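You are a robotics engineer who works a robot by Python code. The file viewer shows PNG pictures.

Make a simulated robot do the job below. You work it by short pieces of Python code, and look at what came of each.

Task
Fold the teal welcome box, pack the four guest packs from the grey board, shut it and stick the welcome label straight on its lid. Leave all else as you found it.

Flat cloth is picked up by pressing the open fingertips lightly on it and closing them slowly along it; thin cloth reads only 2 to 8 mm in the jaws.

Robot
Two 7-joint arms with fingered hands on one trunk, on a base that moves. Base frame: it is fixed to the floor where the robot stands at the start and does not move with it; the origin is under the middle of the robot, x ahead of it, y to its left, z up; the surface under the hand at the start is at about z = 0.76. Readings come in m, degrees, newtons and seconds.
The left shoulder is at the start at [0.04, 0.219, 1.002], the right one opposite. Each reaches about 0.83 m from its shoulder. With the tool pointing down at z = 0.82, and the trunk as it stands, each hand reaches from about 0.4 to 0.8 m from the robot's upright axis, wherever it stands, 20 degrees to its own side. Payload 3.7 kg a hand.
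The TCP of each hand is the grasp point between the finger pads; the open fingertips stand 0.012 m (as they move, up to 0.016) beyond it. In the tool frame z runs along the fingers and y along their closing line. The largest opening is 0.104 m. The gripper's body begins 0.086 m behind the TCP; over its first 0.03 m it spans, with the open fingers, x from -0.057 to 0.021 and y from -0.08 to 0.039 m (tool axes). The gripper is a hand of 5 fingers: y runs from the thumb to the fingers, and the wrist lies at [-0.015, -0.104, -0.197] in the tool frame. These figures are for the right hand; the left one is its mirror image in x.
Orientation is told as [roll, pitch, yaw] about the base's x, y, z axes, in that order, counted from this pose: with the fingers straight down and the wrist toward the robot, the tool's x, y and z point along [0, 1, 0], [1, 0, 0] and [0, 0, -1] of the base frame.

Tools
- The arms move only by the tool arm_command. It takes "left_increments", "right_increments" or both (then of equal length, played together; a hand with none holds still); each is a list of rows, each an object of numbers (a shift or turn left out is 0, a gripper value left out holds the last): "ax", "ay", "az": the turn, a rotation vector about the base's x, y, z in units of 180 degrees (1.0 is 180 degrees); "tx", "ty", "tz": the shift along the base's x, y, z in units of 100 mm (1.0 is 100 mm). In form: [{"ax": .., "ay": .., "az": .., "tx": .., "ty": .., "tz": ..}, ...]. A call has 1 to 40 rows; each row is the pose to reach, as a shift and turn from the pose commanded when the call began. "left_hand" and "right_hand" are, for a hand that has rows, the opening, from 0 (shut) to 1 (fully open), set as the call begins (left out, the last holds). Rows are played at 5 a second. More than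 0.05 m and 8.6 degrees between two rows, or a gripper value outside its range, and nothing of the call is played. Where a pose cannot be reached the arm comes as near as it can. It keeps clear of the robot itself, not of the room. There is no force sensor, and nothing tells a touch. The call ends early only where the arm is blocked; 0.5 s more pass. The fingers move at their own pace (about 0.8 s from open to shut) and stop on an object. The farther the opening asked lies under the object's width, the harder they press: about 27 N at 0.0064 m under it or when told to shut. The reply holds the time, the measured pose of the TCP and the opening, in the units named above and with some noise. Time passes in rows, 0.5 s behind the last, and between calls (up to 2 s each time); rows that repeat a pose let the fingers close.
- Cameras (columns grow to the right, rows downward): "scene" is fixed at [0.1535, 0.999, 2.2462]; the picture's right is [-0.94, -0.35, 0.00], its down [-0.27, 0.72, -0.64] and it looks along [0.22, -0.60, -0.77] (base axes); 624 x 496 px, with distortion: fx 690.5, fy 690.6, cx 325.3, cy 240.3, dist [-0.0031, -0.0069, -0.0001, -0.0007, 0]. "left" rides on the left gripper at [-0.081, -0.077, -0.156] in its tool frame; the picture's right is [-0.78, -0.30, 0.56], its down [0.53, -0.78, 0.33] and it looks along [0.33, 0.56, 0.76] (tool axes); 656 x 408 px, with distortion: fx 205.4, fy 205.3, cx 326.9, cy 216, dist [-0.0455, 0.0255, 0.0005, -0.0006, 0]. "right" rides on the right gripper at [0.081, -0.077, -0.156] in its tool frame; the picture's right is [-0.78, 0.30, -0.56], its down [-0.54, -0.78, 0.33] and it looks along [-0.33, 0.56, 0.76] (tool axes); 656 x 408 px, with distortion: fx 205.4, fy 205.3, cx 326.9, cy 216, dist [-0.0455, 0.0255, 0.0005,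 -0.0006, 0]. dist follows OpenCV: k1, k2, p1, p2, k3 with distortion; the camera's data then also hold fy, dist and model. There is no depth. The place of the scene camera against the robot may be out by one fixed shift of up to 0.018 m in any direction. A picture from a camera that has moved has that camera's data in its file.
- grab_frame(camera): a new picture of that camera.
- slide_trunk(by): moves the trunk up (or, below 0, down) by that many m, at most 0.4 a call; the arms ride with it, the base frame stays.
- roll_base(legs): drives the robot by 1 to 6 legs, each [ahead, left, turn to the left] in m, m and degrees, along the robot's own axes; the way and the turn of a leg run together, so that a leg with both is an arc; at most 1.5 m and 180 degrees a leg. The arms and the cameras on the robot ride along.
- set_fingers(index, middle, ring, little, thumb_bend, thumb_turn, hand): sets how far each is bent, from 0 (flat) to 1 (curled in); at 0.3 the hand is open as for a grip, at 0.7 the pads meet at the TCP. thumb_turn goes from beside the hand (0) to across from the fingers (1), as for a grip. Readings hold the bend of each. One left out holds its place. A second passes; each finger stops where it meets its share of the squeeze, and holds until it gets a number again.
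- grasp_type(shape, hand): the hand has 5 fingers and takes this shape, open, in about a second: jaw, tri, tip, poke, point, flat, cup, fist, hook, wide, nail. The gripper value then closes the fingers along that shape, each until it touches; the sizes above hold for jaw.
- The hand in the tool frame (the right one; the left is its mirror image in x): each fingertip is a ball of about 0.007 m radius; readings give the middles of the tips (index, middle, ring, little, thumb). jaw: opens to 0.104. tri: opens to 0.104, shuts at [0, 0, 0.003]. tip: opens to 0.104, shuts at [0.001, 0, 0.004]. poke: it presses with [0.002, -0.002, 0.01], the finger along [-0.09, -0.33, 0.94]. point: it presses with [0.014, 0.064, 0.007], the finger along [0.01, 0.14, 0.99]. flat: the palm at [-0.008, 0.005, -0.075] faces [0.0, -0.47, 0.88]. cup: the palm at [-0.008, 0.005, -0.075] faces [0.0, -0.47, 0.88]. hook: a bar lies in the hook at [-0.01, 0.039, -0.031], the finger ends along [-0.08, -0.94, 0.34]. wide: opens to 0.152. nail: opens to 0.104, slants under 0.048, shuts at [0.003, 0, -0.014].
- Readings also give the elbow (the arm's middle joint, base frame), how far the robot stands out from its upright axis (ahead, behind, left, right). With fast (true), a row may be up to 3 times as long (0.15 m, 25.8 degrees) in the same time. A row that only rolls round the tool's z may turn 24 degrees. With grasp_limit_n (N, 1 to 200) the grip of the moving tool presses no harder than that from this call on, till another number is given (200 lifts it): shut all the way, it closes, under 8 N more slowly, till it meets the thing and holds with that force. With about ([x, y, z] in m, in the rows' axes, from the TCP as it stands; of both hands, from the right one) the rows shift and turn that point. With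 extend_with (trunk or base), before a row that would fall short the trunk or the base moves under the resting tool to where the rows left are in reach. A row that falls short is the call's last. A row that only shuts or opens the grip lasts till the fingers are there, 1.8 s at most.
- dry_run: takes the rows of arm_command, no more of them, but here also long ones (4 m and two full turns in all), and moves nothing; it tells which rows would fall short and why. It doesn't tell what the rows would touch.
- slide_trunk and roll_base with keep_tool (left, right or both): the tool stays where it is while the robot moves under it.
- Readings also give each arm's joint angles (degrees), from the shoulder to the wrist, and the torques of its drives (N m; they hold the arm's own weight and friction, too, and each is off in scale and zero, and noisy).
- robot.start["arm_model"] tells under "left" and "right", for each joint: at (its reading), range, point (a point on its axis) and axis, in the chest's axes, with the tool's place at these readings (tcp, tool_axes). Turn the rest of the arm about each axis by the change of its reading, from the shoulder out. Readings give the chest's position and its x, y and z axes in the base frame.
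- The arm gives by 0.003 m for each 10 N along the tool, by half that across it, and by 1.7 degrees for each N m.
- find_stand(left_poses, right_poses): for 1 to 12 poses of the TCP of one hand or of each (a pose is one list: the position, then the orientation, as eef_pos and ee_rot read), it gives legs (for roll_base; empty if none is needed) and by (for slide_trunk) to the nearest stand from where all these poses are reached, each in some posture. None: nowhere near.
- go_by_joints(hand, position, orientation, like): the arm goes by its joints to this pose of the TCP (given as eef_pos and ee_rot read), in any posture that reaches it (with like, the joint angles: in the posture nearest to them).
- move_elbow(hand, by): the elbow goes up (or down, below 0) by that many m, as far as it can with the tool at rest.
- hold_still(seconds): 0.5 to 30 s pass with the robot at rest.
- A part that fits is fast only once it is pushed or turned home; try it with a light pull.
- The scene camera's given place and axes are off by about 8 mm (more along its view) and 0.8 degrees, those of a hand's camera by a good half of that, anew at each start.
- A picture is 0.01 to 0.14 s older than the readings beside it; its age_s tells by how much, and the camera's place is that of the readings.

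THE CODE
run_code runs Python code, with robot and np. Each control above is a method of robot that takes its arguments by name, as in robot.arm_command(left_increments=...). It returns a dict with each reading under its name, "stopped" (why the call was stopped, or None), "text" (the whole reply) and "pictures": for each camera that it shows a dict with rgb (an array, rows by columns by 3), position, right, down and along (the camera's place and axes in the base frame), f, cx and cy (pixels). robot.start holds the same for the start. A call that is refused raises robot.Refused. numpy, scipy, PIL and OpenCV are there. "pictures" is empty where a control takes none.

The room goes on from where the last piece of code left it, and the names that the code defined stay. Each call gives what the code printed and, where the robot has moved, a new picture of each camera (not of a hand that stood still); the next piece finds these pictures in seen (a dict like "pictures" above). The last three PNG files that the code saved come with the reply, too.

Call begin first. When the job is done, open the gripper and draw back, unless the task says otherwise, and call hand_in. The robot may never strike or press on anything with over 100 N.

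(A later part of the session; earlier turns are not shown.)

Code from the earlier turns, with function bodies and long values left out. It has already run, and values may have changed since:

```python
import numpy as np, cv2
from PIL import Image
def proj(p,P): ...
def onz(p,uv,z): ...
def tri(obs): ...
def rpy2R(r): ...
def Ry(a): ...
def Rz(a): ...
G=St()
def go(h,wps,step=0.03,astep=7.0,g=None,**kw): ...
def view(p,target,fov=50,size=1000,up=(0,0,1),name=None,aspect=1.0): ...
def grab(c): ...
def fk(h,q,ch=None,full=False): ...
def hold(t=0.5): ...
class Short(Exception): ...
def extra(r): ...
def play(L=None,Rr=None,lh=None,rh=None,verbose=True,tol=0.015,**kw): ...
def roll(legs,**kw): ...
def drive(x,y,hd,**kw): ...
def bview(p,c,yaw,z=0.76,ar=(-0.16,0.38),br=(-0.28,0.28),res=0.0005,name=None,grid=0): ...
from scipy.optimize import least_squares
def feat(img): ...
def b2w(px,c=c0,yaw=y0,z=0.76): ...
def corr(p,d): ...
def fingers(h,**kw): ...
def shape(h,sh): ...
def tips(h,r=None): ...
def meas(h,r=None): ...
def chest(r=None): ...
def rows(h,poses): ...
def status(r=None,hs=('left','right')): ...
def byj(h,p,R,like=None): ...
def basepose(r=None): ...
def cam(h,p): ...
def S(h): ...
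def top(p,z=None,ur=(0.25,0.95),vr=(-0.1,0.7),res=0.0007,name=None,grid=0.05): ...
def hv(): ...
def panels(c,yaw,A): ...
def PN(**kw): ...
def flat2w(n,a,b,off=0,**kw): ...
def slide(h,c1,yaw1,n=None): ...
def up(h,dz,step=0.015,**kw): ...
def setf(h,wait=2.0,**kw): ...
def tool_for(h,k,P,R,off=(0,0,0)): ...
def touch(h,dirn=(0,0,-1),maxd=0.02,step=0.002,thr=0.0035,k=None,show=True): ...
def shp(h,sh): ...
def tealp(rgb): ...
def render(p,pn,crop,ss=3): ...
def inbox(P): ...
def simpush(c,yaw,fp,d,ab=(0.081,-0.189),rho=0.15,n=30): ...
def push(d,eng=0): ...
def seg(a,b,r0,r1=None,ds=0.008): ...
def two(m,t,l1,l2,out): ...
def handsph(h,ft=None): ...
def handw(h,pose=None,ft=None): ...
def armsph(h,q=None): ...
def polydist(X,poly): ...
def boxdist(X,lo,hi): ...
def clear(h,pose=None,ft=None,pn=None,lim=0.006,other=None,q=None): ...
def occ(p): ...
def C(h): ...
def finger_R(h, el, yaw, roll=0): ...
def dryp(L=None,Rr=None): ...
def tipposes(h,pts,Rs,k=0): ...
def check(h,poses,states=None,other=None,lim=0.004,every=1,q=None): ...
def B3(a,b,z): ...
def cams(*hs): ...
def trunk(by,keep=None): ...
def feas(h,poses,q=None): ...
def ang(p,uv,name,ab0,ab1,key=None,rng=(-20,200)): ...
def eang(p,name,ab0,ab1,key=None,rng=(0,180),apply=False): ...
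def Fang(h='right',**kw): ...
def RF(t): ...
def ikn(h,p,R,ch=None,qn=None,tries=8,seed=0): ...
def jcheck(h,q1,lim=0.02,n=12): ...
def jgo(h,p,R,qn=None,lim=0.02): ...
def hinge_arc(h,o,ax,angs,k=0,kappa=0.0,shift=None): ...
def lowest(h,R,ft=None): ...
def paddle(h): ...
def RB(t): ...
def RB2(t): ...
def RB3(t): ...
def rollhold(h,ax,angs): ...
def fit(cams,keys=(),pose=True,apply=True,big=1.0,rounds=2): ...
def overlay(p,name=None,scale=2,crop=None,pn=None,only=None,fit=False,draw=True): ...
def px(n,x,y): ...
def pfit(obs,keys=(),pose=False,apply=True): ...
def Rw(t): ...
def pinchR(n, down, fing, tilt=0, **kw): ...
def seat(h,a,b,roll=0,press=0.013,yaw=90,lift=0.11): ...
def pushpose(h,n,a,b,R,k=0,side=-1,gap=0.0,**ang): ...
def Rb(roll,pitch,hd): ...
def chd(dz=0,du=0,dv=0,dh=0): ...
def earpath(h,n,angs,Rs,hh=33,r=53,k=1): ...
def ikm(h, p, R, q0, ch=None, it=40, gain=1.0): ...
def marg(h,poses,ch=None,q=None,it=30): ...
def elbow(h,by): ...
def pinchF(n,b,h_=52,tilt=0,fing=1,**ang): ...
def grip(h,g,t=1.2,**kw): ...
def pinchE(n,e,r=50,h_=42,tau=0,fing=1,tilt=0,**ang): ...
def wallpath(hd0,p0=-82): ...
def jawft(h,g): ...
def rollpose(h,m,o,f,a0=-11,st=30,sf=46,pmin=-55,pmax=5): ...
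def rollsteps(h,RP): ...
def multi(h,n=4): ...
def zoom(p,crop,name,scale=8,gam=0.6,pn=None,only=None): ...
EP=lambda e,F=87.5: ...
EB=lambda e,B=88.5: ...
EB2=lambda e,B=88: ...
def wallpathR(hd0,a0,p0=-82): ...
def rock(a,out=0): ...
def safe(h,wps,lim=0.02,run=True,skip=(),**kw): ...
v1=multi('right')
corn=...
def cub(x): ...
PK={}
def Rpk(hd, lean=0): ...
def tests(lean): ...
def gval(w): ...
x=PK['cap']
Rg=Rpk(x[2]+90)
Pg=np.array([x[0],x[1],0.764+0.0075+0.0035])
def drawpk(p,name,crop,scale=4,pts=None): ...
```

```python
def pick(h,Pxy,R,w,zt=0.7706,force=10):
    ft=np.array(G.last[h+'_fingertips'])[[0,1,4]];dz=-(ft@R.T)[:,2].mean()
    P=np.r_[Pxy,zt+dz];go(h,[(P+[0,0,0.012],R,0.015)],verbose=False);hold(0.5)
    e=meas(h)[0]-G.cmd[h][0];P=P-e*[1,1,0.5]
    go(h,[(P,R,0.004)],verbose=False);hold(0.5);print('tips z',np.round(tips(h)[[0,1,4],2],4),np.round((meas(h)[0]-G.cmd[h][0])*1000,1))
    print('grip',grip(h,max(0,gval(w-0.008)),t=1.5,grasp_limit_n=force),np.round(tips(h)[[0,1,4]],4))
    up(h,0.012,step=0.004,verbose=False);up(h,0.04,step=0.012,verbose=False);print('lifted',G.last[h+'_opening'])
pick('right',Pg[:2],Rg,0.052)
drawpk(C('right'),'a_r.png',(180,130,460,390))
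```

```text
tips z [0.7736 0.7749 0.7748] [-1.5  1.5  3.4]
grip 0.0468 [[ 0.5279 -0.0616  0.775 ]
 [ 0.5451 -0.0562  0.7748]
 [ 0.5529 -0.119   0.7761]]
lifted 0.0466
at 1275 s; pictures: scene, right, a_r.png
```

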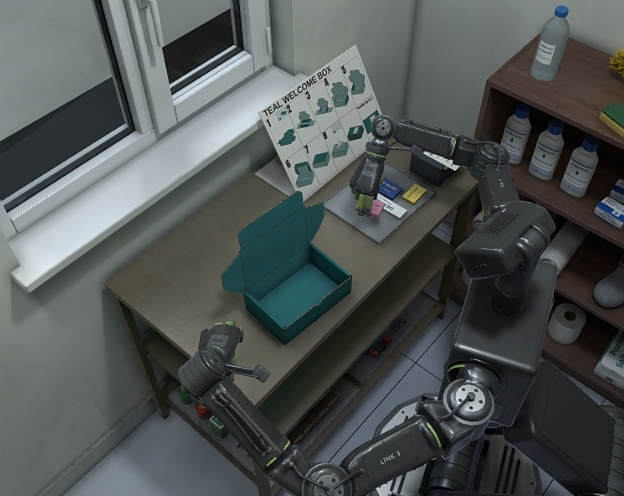

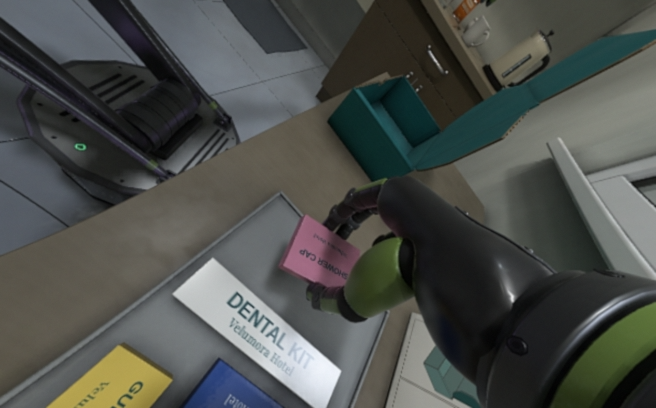

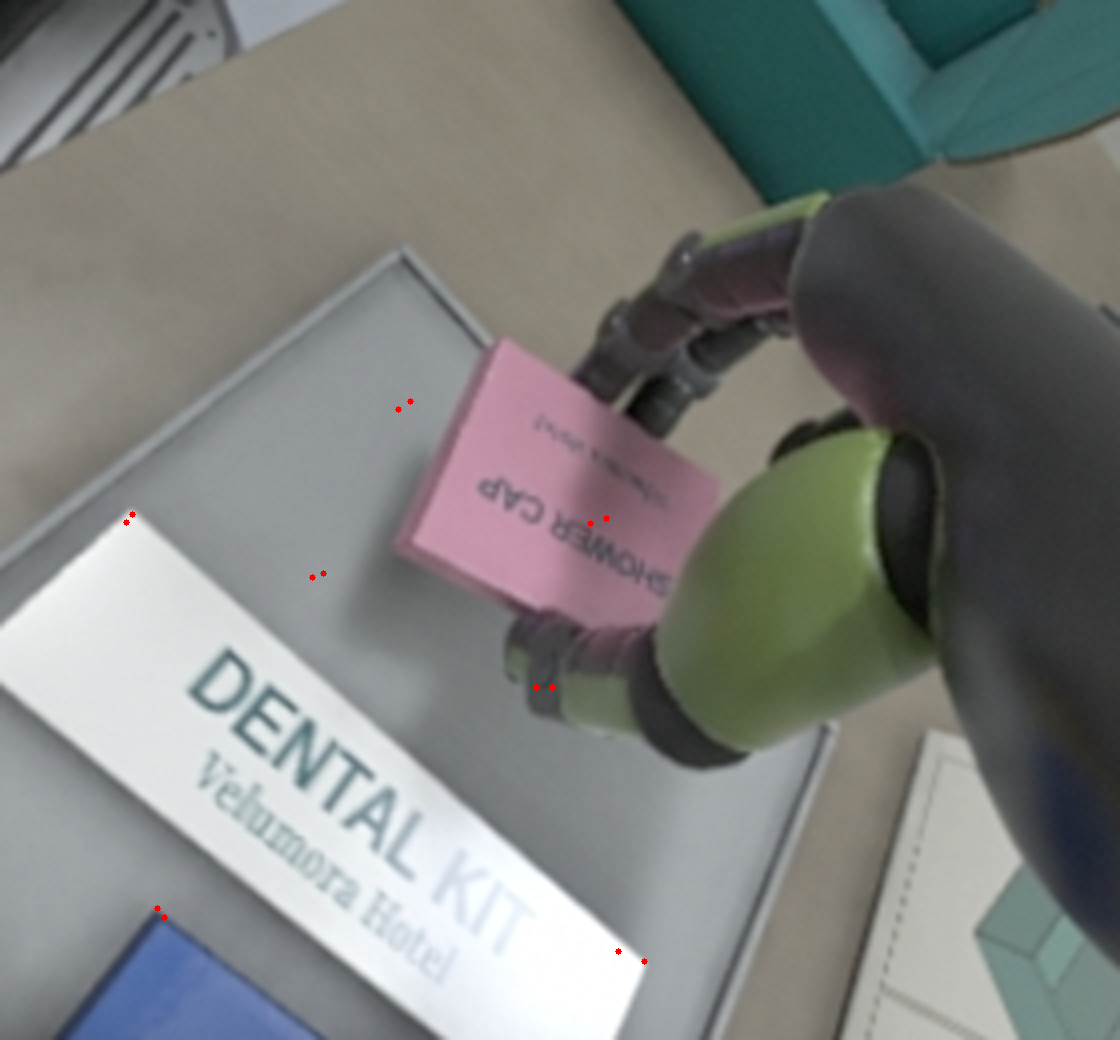

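```python
def place(h,a,b,ztop,w,hd=0,rel=0.012):
    R=Rb(0,0,hd);ft=np.array(G.last[h+'_fingertips'])[[0,1,4]];dz=-(ft@R.T)[:,2].mean()
    P=B3(a,b,0);P[2]=ztop+0.0075+dz
    safe(h,[(P+[0,0,0.012],R,0.015)],lim=0.006,skip=('base','table'));hold(0.5)
    e=meas(h)[0]-G.cmd[h][0];go(h,[(P-e*[1,1,0.5],R,0.004)],verbose=False);hold(0.5);print('tips z',np.round(tips(h)[[0,1,4],2],4),np.round((meas(h)[0]-G.cmd[h][0])*1000,1))
    grip(h,gval(w+rel),t=1.0);up(h,0.02,step=0.005,verbose=False);safe(h,[(B3(a-8,b,115),R,0.02)],lim=0.006)
safe('right',[(np.array([0.53,-0.09,0.885]),Rpk(100)),(np.array([0.47,0.02,0.885]),Rpk(50)),(B3(-10,-45,118),Rb(0,0,0))],lim=0.015)
ps=cams();fit(ps,(),pose=True);print(G.last['right_opening'])
place('right',0,-45,0.763,0.052)
ps=cams();overlay(ps[2],'a_r.png',scale=3,crop=(100,60,460,400))
```

```text
right [0.4993 0.2026 0.8838] rpy [ 0.1  0.  -5.3] err [ 1.  -0.4  2.8] [ 0.1 -0.  -0. ] op 0.0467 j [  88   30  -78  113   56 -110   98]
fit [0.5135 0.2491] -5.9 {}
0.0467
right [0.5085 0.2025 0.7851] rpy [-0.1  0.1 -5.8] err [-0.4 -1.9 -0.8] [-0.1  0.1  0.1] op 0.0467 j [ 85  31 -92 111  48 -97 105]
tips z [0.7698 0.7706 0.7713] [-0.5  1.3 -0.3]
right [0.5005 0.2036 0.8796] rpy [-0.1  0.1 -5.8] err [-0.5 -1.6  1.6] [-0.1  0.1  0.1] op 0.0644 j [  96   30  -88  112   61 -103  103]
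at 1289 s; pictures: scene, right, a_r.png
```

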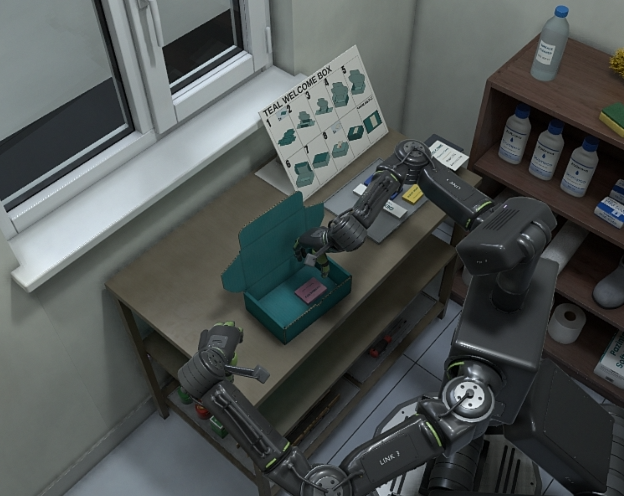

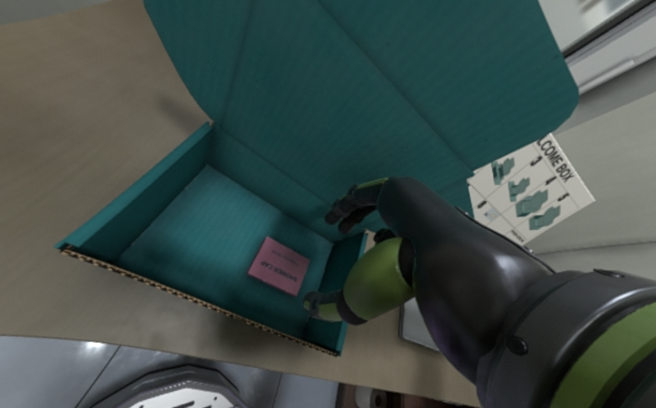

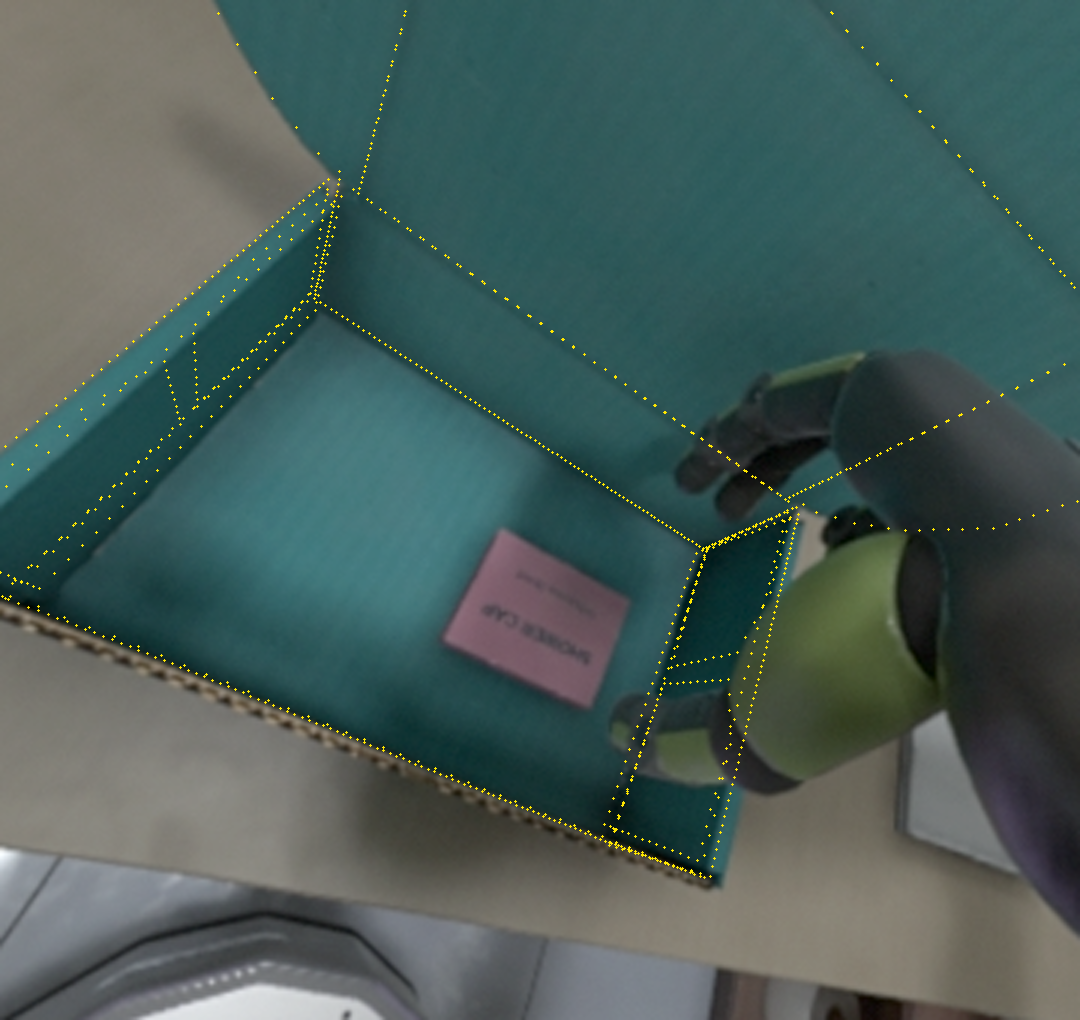

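```python
x=PK['soap'];Rg=rpy2R([0,2,x[2]]);Pg=np.array([x[0]+0.001,-0.262,0.778])
grip('right',gval(0.0425+0.008),t=0.5)
safe('right',[(np.array([0.46,0.03,0.89]),Rpk(15)),(np.array([0.48,-0.2,0.87]),Rpk(5)),(Pg+[0,0,0.045],Rg)],lim=0.015)
print(G.last['right_elbow'])
T=tips('right')[[0,1,4]].copy();T[:,2]=0.774
drawpk(multi('right'),'a_r.png',(200,150,420,380),scale=5,pts=T)
```

```text
right [ 0.5012 -0.2616  0.8233] rpy [0.1 2.3 1.5] err [-2.   0.4  0.3] [ 0.1  0.3 -0.1] op 0.0504 j [ 91 112 -89 115  77 -59  24]
[-0.0069, -0.3898, 1.0173]
at 1296 s; pictures: scene, right, a_r.png
```

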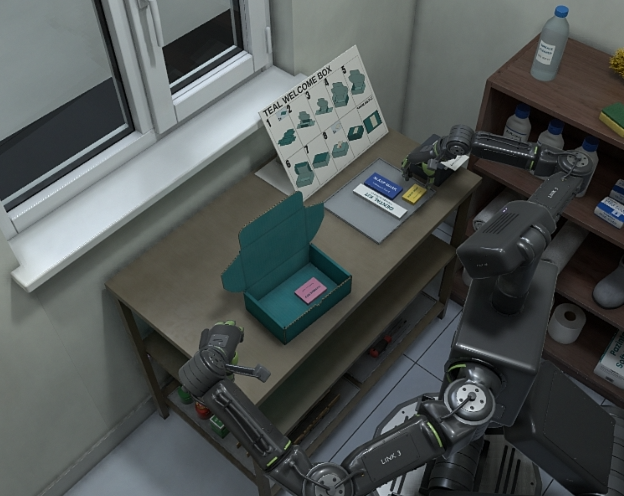

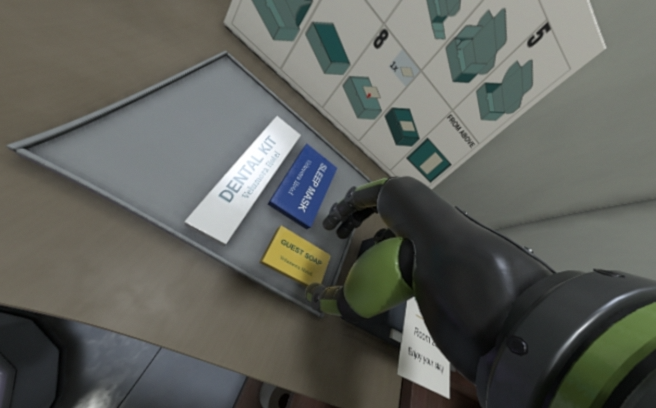

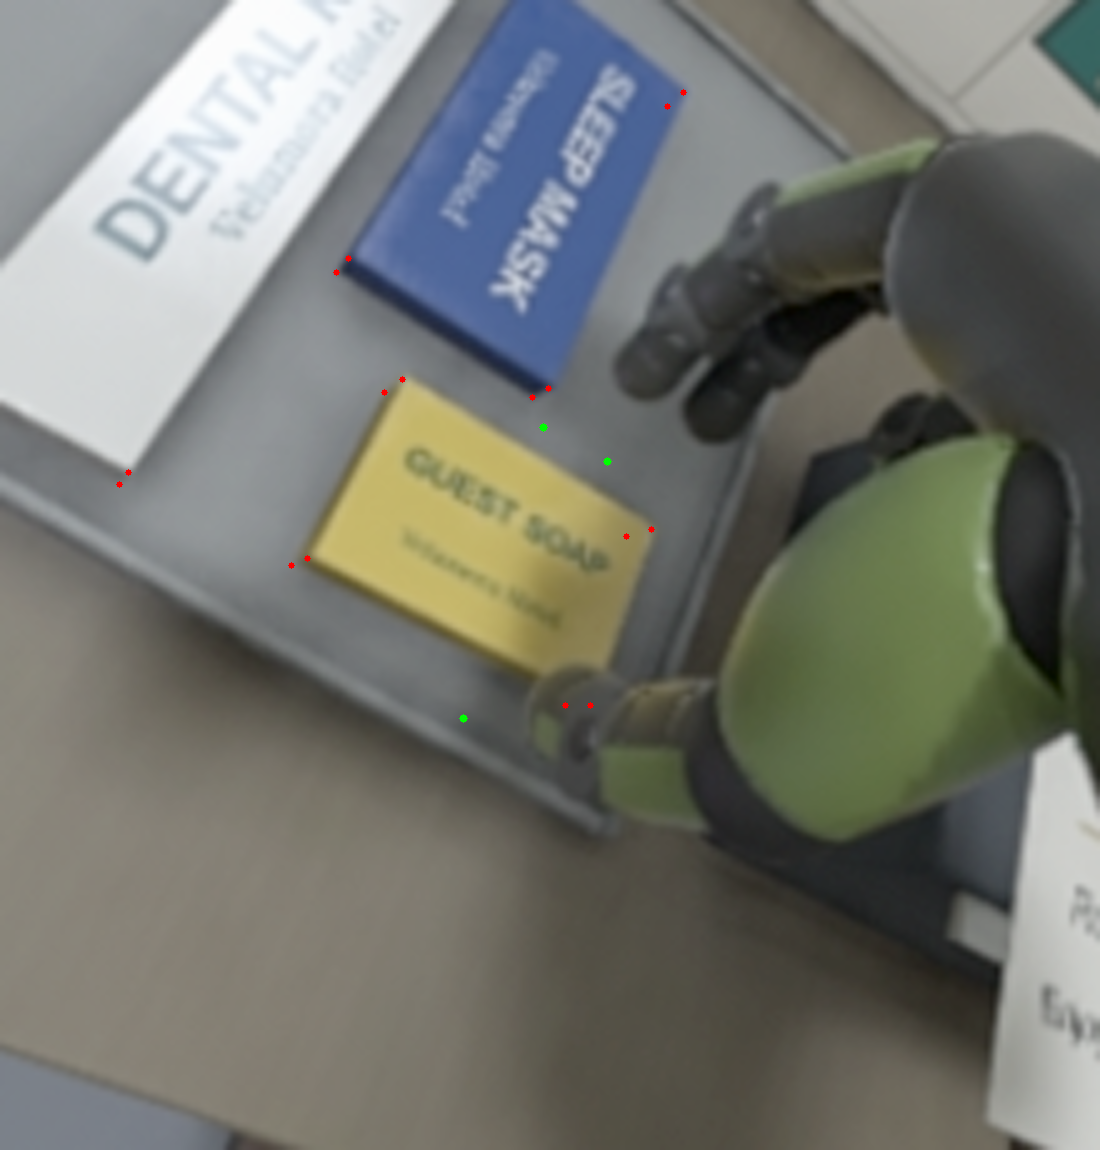

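```python
pick('right',Pg[:2]+[0.0005,0.001],Rg,0.0425,zt=0.7738)
drawpk(C('right'),'a_r.png',(200,150,420,380),scale=5)
```

```text
tips z [0.7748 0.7751 0.7782] [-0.   0.5  1.8]
grip 0.0377 [[ 0.5316 -0.2506  0.7743]
 [ 0.5316 -0.269   0.7751]
 [ 0.4796 -0.2609  0.7773]]
lifted 0.0374
at 1303 s; pictures: scene, right, a_r.png
```

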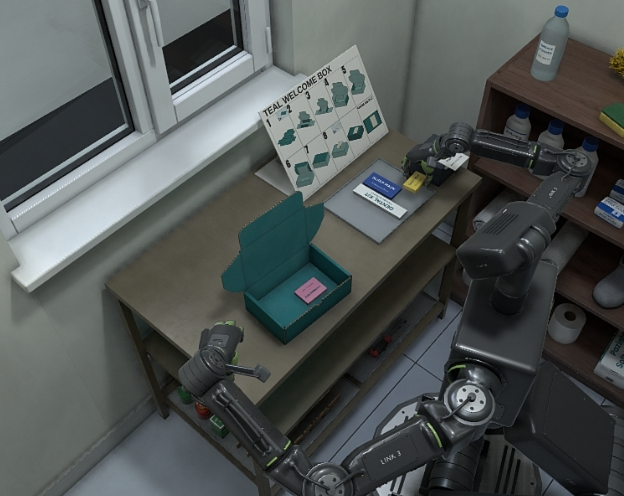

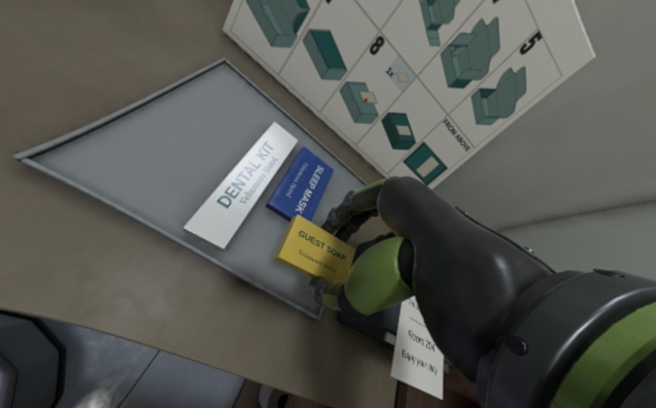

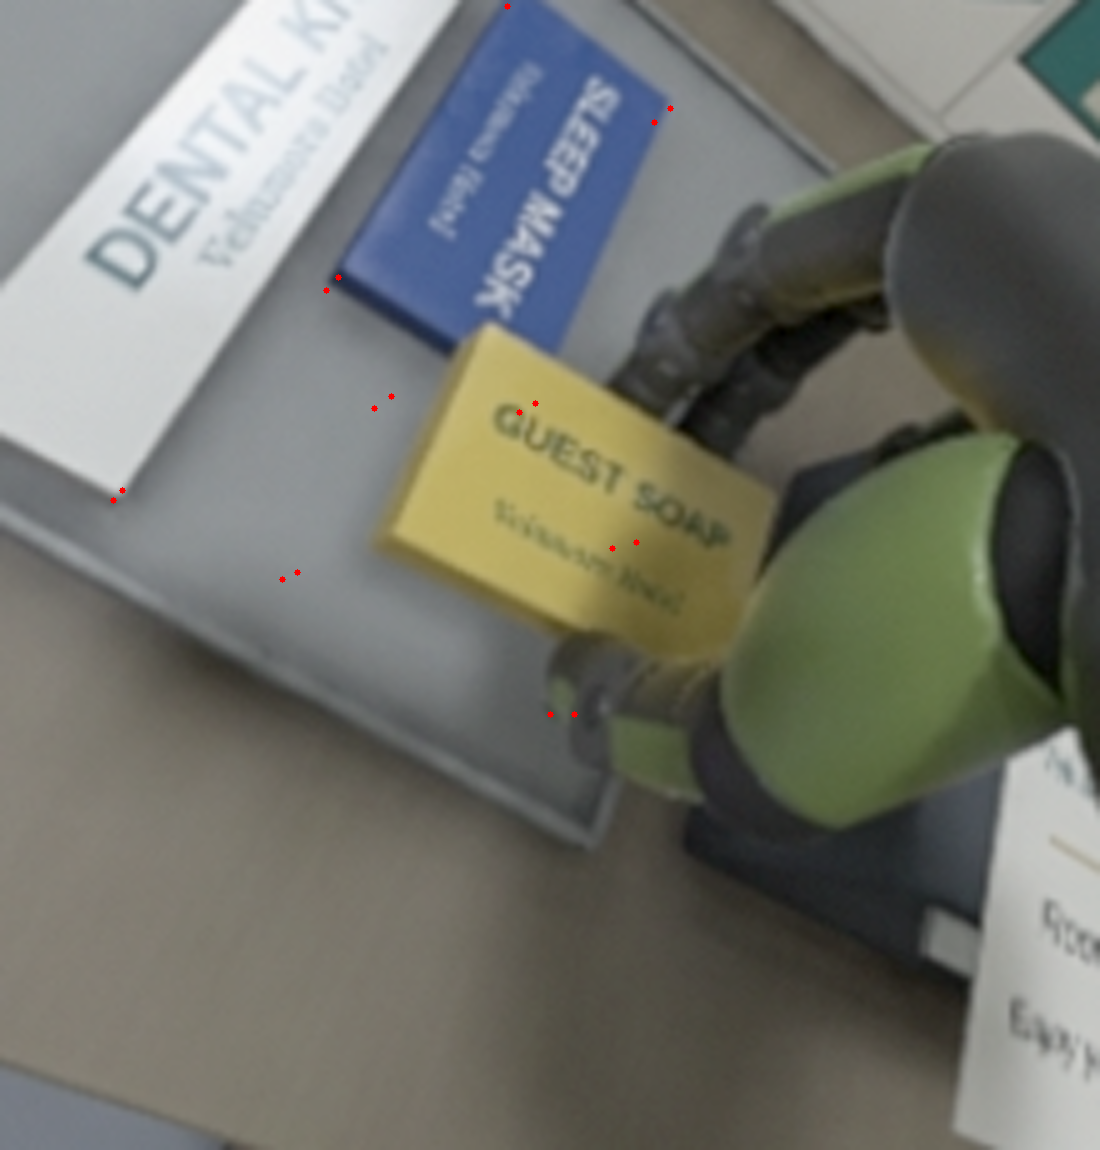

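```python
safe('right',[(np.array([0.49,-0.22,0.885]),Rpk(3)),(np.array([0.47,0.02,0.885]),Rpk(5)),(B3(-10,36,118),Rb(0,0,0))],lim=0.012)
print(G.last['right_opening'])
place('right',0,36,0.7635,0.0425)
pr=C('right');overlay(pr,'b_box.png',scale=3,crop=(100,60,460,400))
x=PK['kit'];Rg=Rpk(x[2]+90);Pg=np.array([0.527,x[1]-0.0005,0.778])
grip('right',gval(0.038+0.011),t=0.5)
safe('right',[(np.array([0.46,0.03,0.89]),Rpk(35)),(np.array([0.51,-0.14,0.87]),Rpk(80)),(Pg+[0,0,0.045],Rg)],lim=0.015)
print(G.last['right_elbow'])
T=tips('right')[[0,1,4]].copy();T[:,2]=0.774
drawpk(multi('right'),'a_r.png',(200,150,460,400),scale=4,pts=T)
```

```text
right [0.5072 0.2901 0.8821] rpy [-0.1  0.5 -5.9] err [-0.   4.1  1.1] [-0.   0.5 -0. ] op 0.0369 j [  97   15  -87   95   62 -103  100]
0.0369
right [0.5164 0.2858 0.7885] rpy [ 0.1  0.2 -6. ] err [-0.8  0.9  2.1] [ 0.1  0.2 -0.1] op 0.0368 j [ 88  16 -93  95  52 -96 104]
tips z [0.7713 0.7717 0.7716] [1.6 1.6 1.5]
right [0.5069 0.2882 0.8792] rpy [-0.   0.1 -5.9] err [-2.3  2.5  1.2] [ 0.   0.1 -0. ] op 0.0559 j [  97   16  -87   96   61 -103  101]
right [ 0.5272 -0.1593  0.8242] rpy [ 0.   0.2 90.8] err [0.2 3.8 1.2] [-0.2 -0.  -0. ] op 0.049 j [ 82  88 -81  87 125 -80 -75]
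[0.1267, -0.4063, 1.0181]
at 1324 s; pictures: scene, right, b_box.png, a_r.png
```

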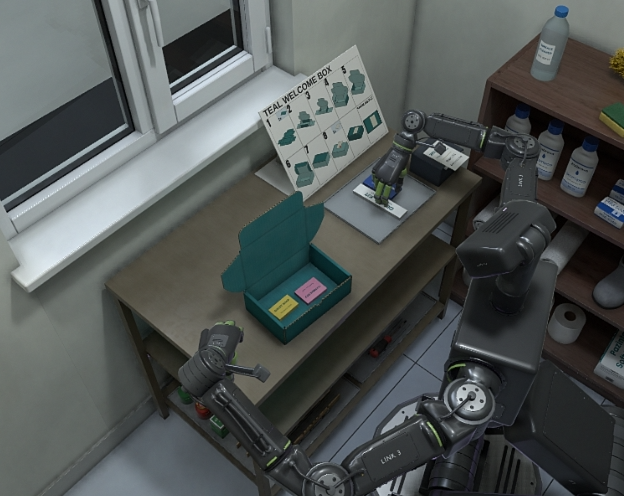

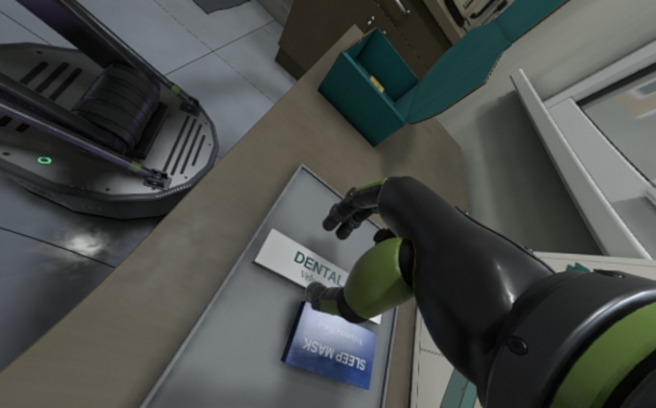

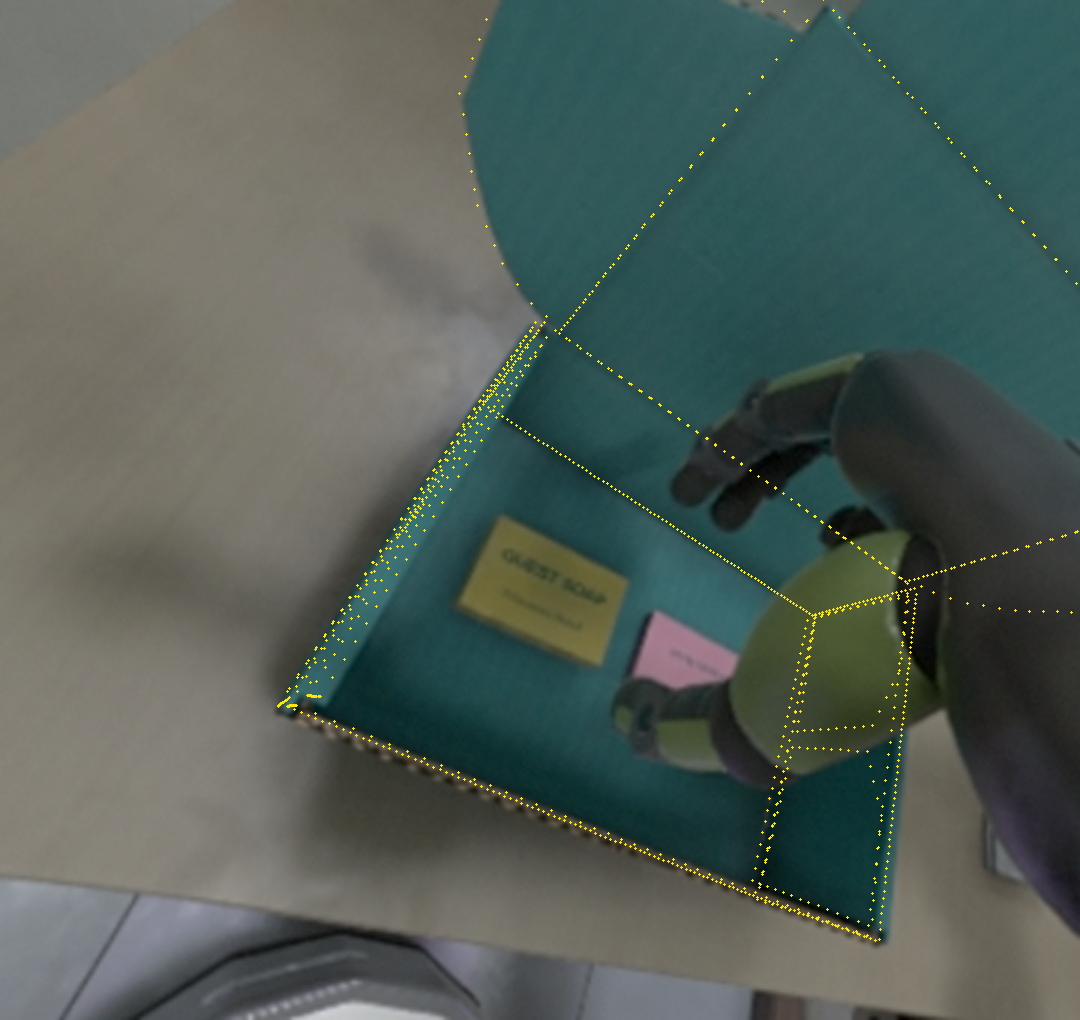

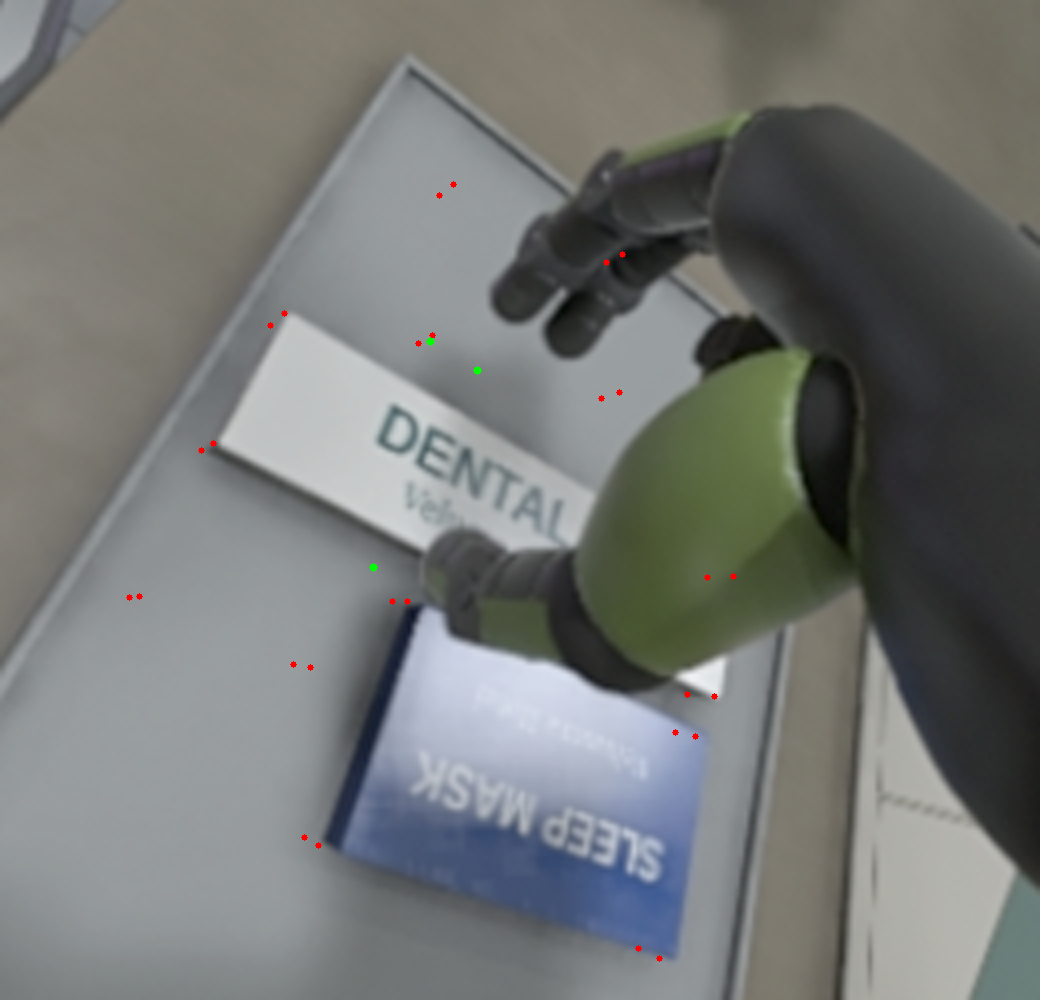

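```python
pick('right',np.array([0.531,-0.1628]),Rg,0.038,zt=0.7738,force=15)
ps=cams();drawpk(ps[2],'a_r.png',(200,150,460,400),scale=4)
view(ps[1],[0.56,-0.16,0.81],fov=22,size=800,name='b_left.png');
```

```text
tips z [0.7743 0.7739 0.7759] [-0.2  0.7  1.1]
grip 0.0328 [[ 0.521  -0.1404  0.7741]
 [ 0.539  -0.1394  0.7741]
 [ 0.531  -0.1868  0.7747]]
lifted 0.0313
at 1333 s; pictures: scene, right, a_r.png, b_left.png
```

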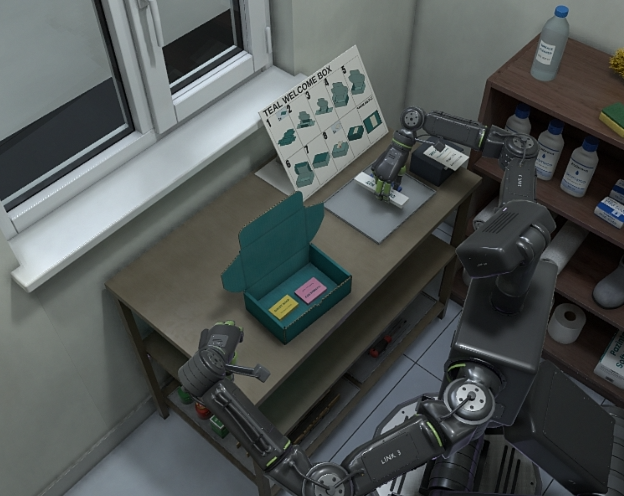

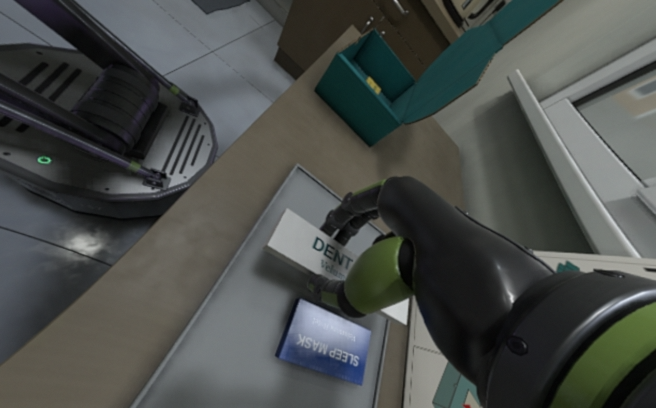

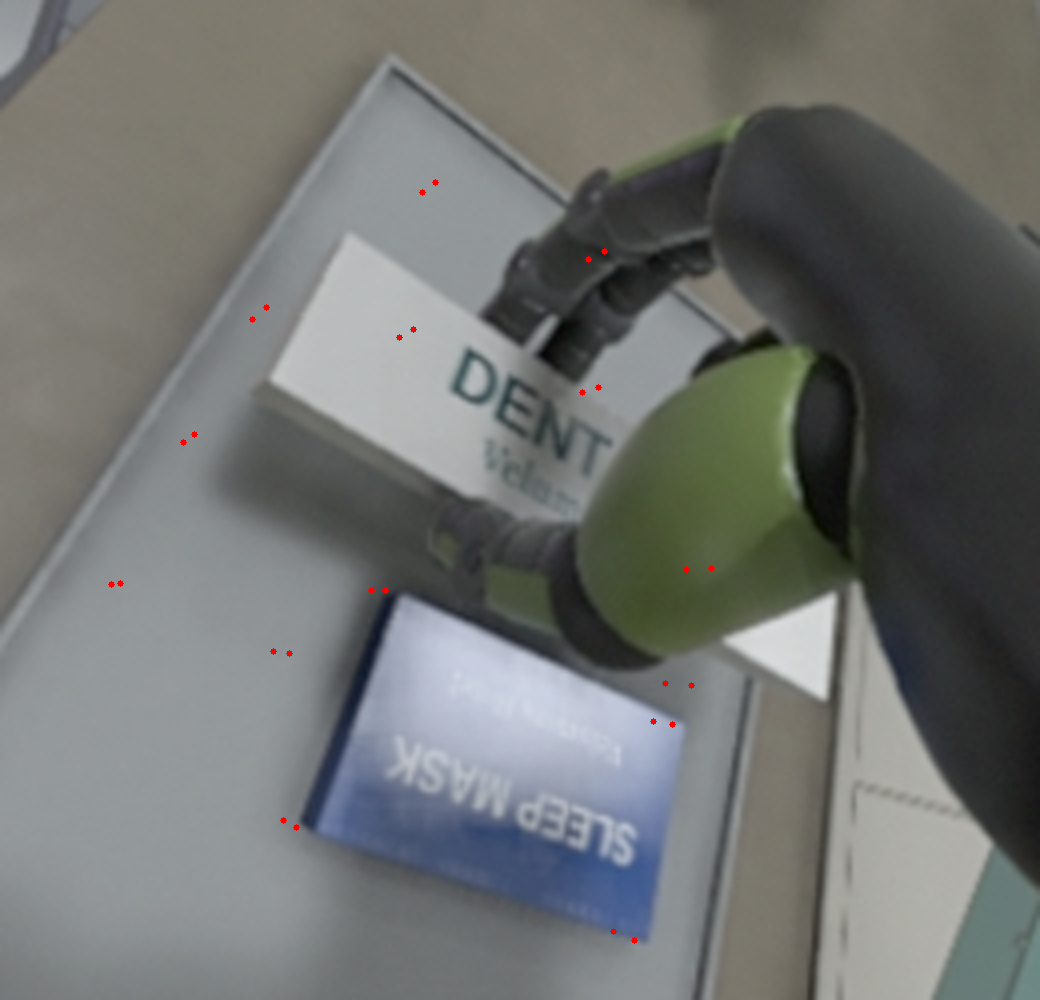

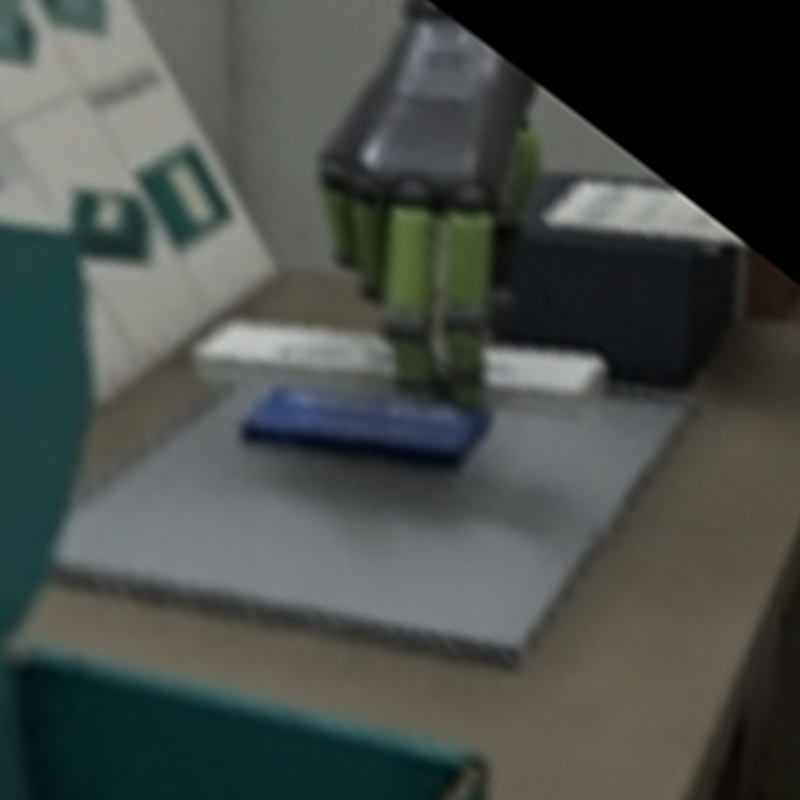

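```python
p_,R_=meas('right');zt=tips('right')[[0,1,4],2].mean()+0.0045
K=np.array([(onz(*px('a',*q),zt)[0]-p_)@R_ for q in((347,232),(268,381),(829,700))]);print(np.round(K*1000,1))
off=(K[1,0]+K[2,0])/2;print('centre along tool x',off)
bK=-off*1000
safe('right',[(np.array([0.52,-0.13,0.885]),Rpk(85)),(np.array([0.48,-0.03,0.885]),Rpk(5)),(B3(-8,bK,118),Rb(0,0,0))],lim=0.012)
hold(0.5);pr=multi('right');p_,R_=meas('right');Kw=K@R_.T+p_;print(inbox(Kw),G.last['right_opening'])
im=overlay(pr,None,scale=3,crop=(100,60,460,400))
for q in (proj(pr,Kw)-[100,60]+0.5)*3-0.5: cv2.circle(im,(int(q[0]),int(q[1])),4,(255,0,0),-1)
Image.fromarray(im).save('a_r.png')
ps=cams();view(ps[1],B3(0,0,70),fov=45,size=800,name='b_left.png');
```

```text
[[  53.4   18.8   -0.8]
 [  53.4  -18.6   -0.7]
 [-113.7  -21.4   -0.7]]
centre along tool x -0.030146112724246686
right [0.5093 0.2783 0.8825] rpy [ 0.1  0.2 -5.8] err [ 0.7 -1.7  1.5] [0.1 0.2 0.1] op 0.0317 j [  96   17  -87   97   60 -103  100]
[[ 12.5  82.6 119.2]
 [-24.9  82.5 119.2]
 [-27.5 -84.6 119.2]] 0.032
at 1340 s; pictures: scene, right, a_r.png, b_left.png
```

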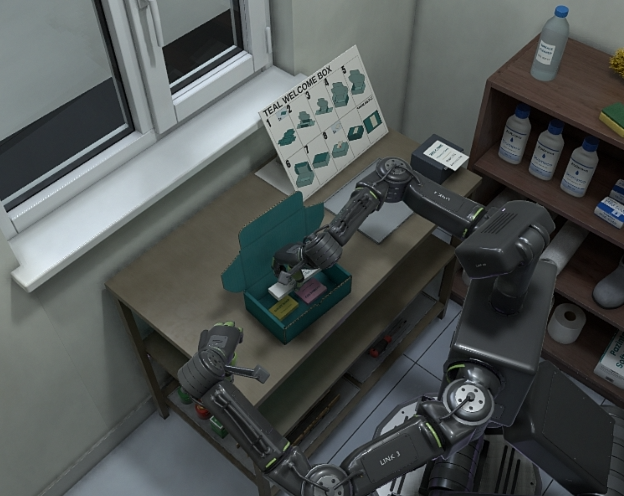

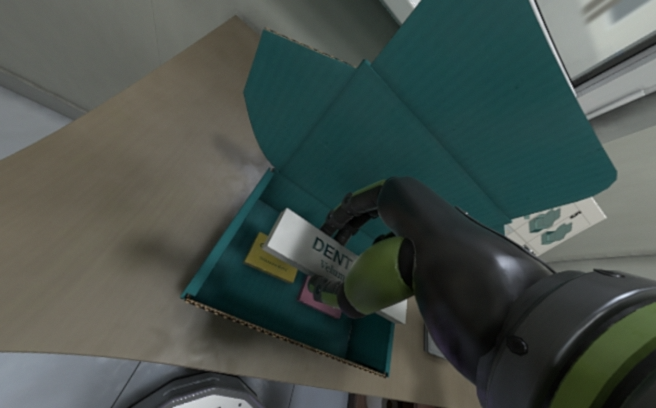

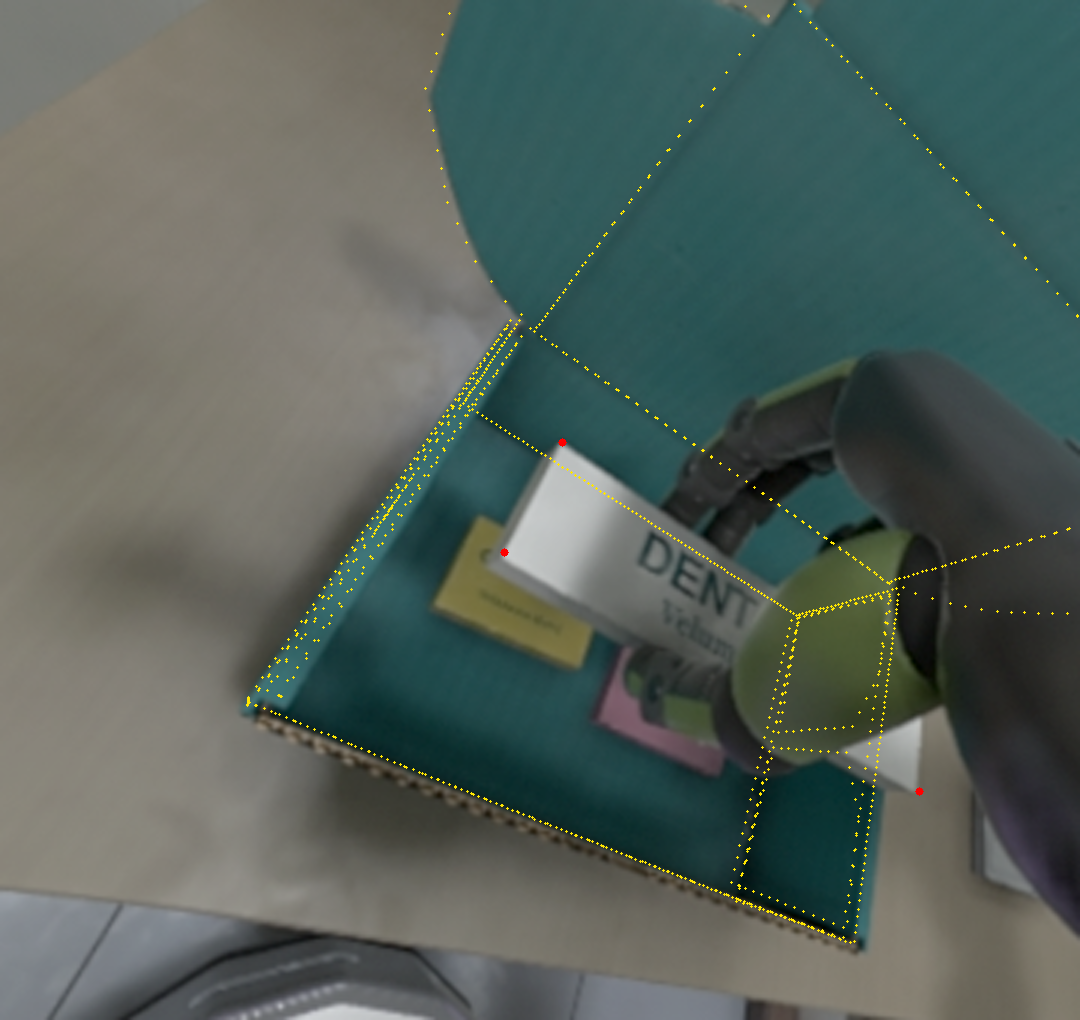

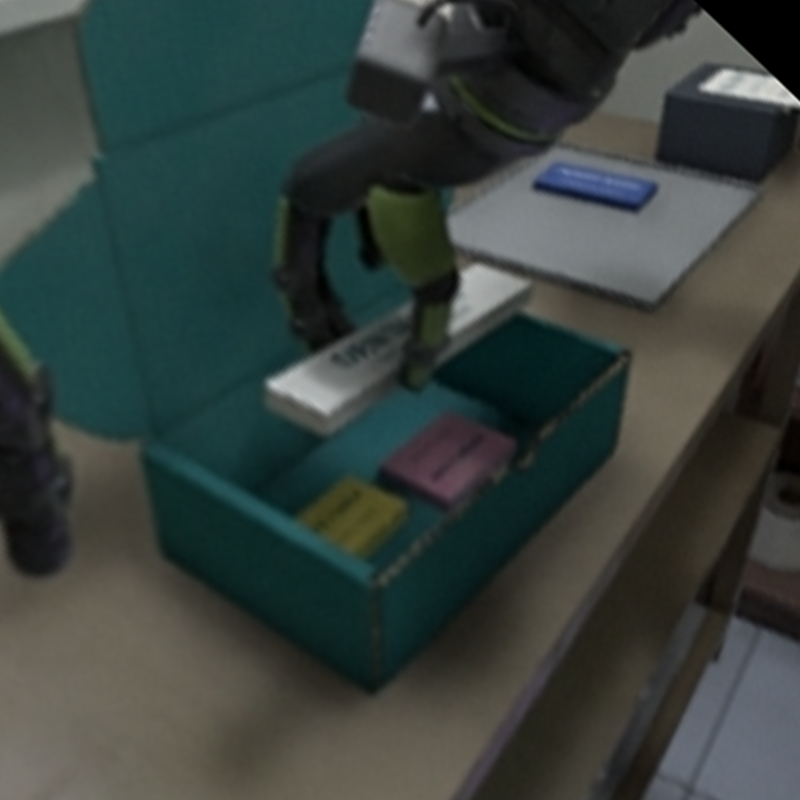

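```python
place('right',2,31,0.7745,0.038)
pr=C('right');overlay(pr,'b_box.png',scale=3,crop=(100,60,460,400))
x=PK['mask'];Rg=Rpk(x[2]+90);Pg=np.array([0.585,x[1]+0.0005,0.778])
grip('right',gval(0.055+0.012),t=0.5)
safe('right',[(np.array([0.46,0.03,0.89]),Rpk(35)),(np.array([0.53,-0.17,0.87]),Rpk(80)),(Pg+[0,0,0.045],Rg)],lim=0.015)
print(G.last['right_elbow'])
T=tips('right')[[0,1,4]].copy();T[:,2]=0.774
drawpk(multi('right'),'a_r.png',(200,150,460,400),scale=4,pts=T)
```

```text
right [0.5187 0.2789 0.7979] rpy [-0.   0.2 -5.8] err [-0.  -0.9  0.2] [0.  0.2 0.1] op 0.0324 j [ 89  18 -93  96  53 -96 103]
tips z [0.7826 0.7823 0.7832] [ 1.1 -0.5  1. ]
right [0.5107 0.2817 0.8778] rpy [ 0.1  0.1 -5.7] err [ 0.   1.1 -0.2] [0.1 0.1 0.2] op 0.0507 j [  95   17  -87   97   59 -103  100]
right [ 0.5867 -0.2182  0.8245] rpy [-0.1  0.2 90.9] err [1.7 2.5 1.5] [-0.2 -0.1 -0.1] op 0.0647 j [ 82  77 -79  59 124 -91 -89]
[0.1878, -0.3974, 1.018]
at 1356 s; pictures: scene, right, b_box.png, a_r.png
```

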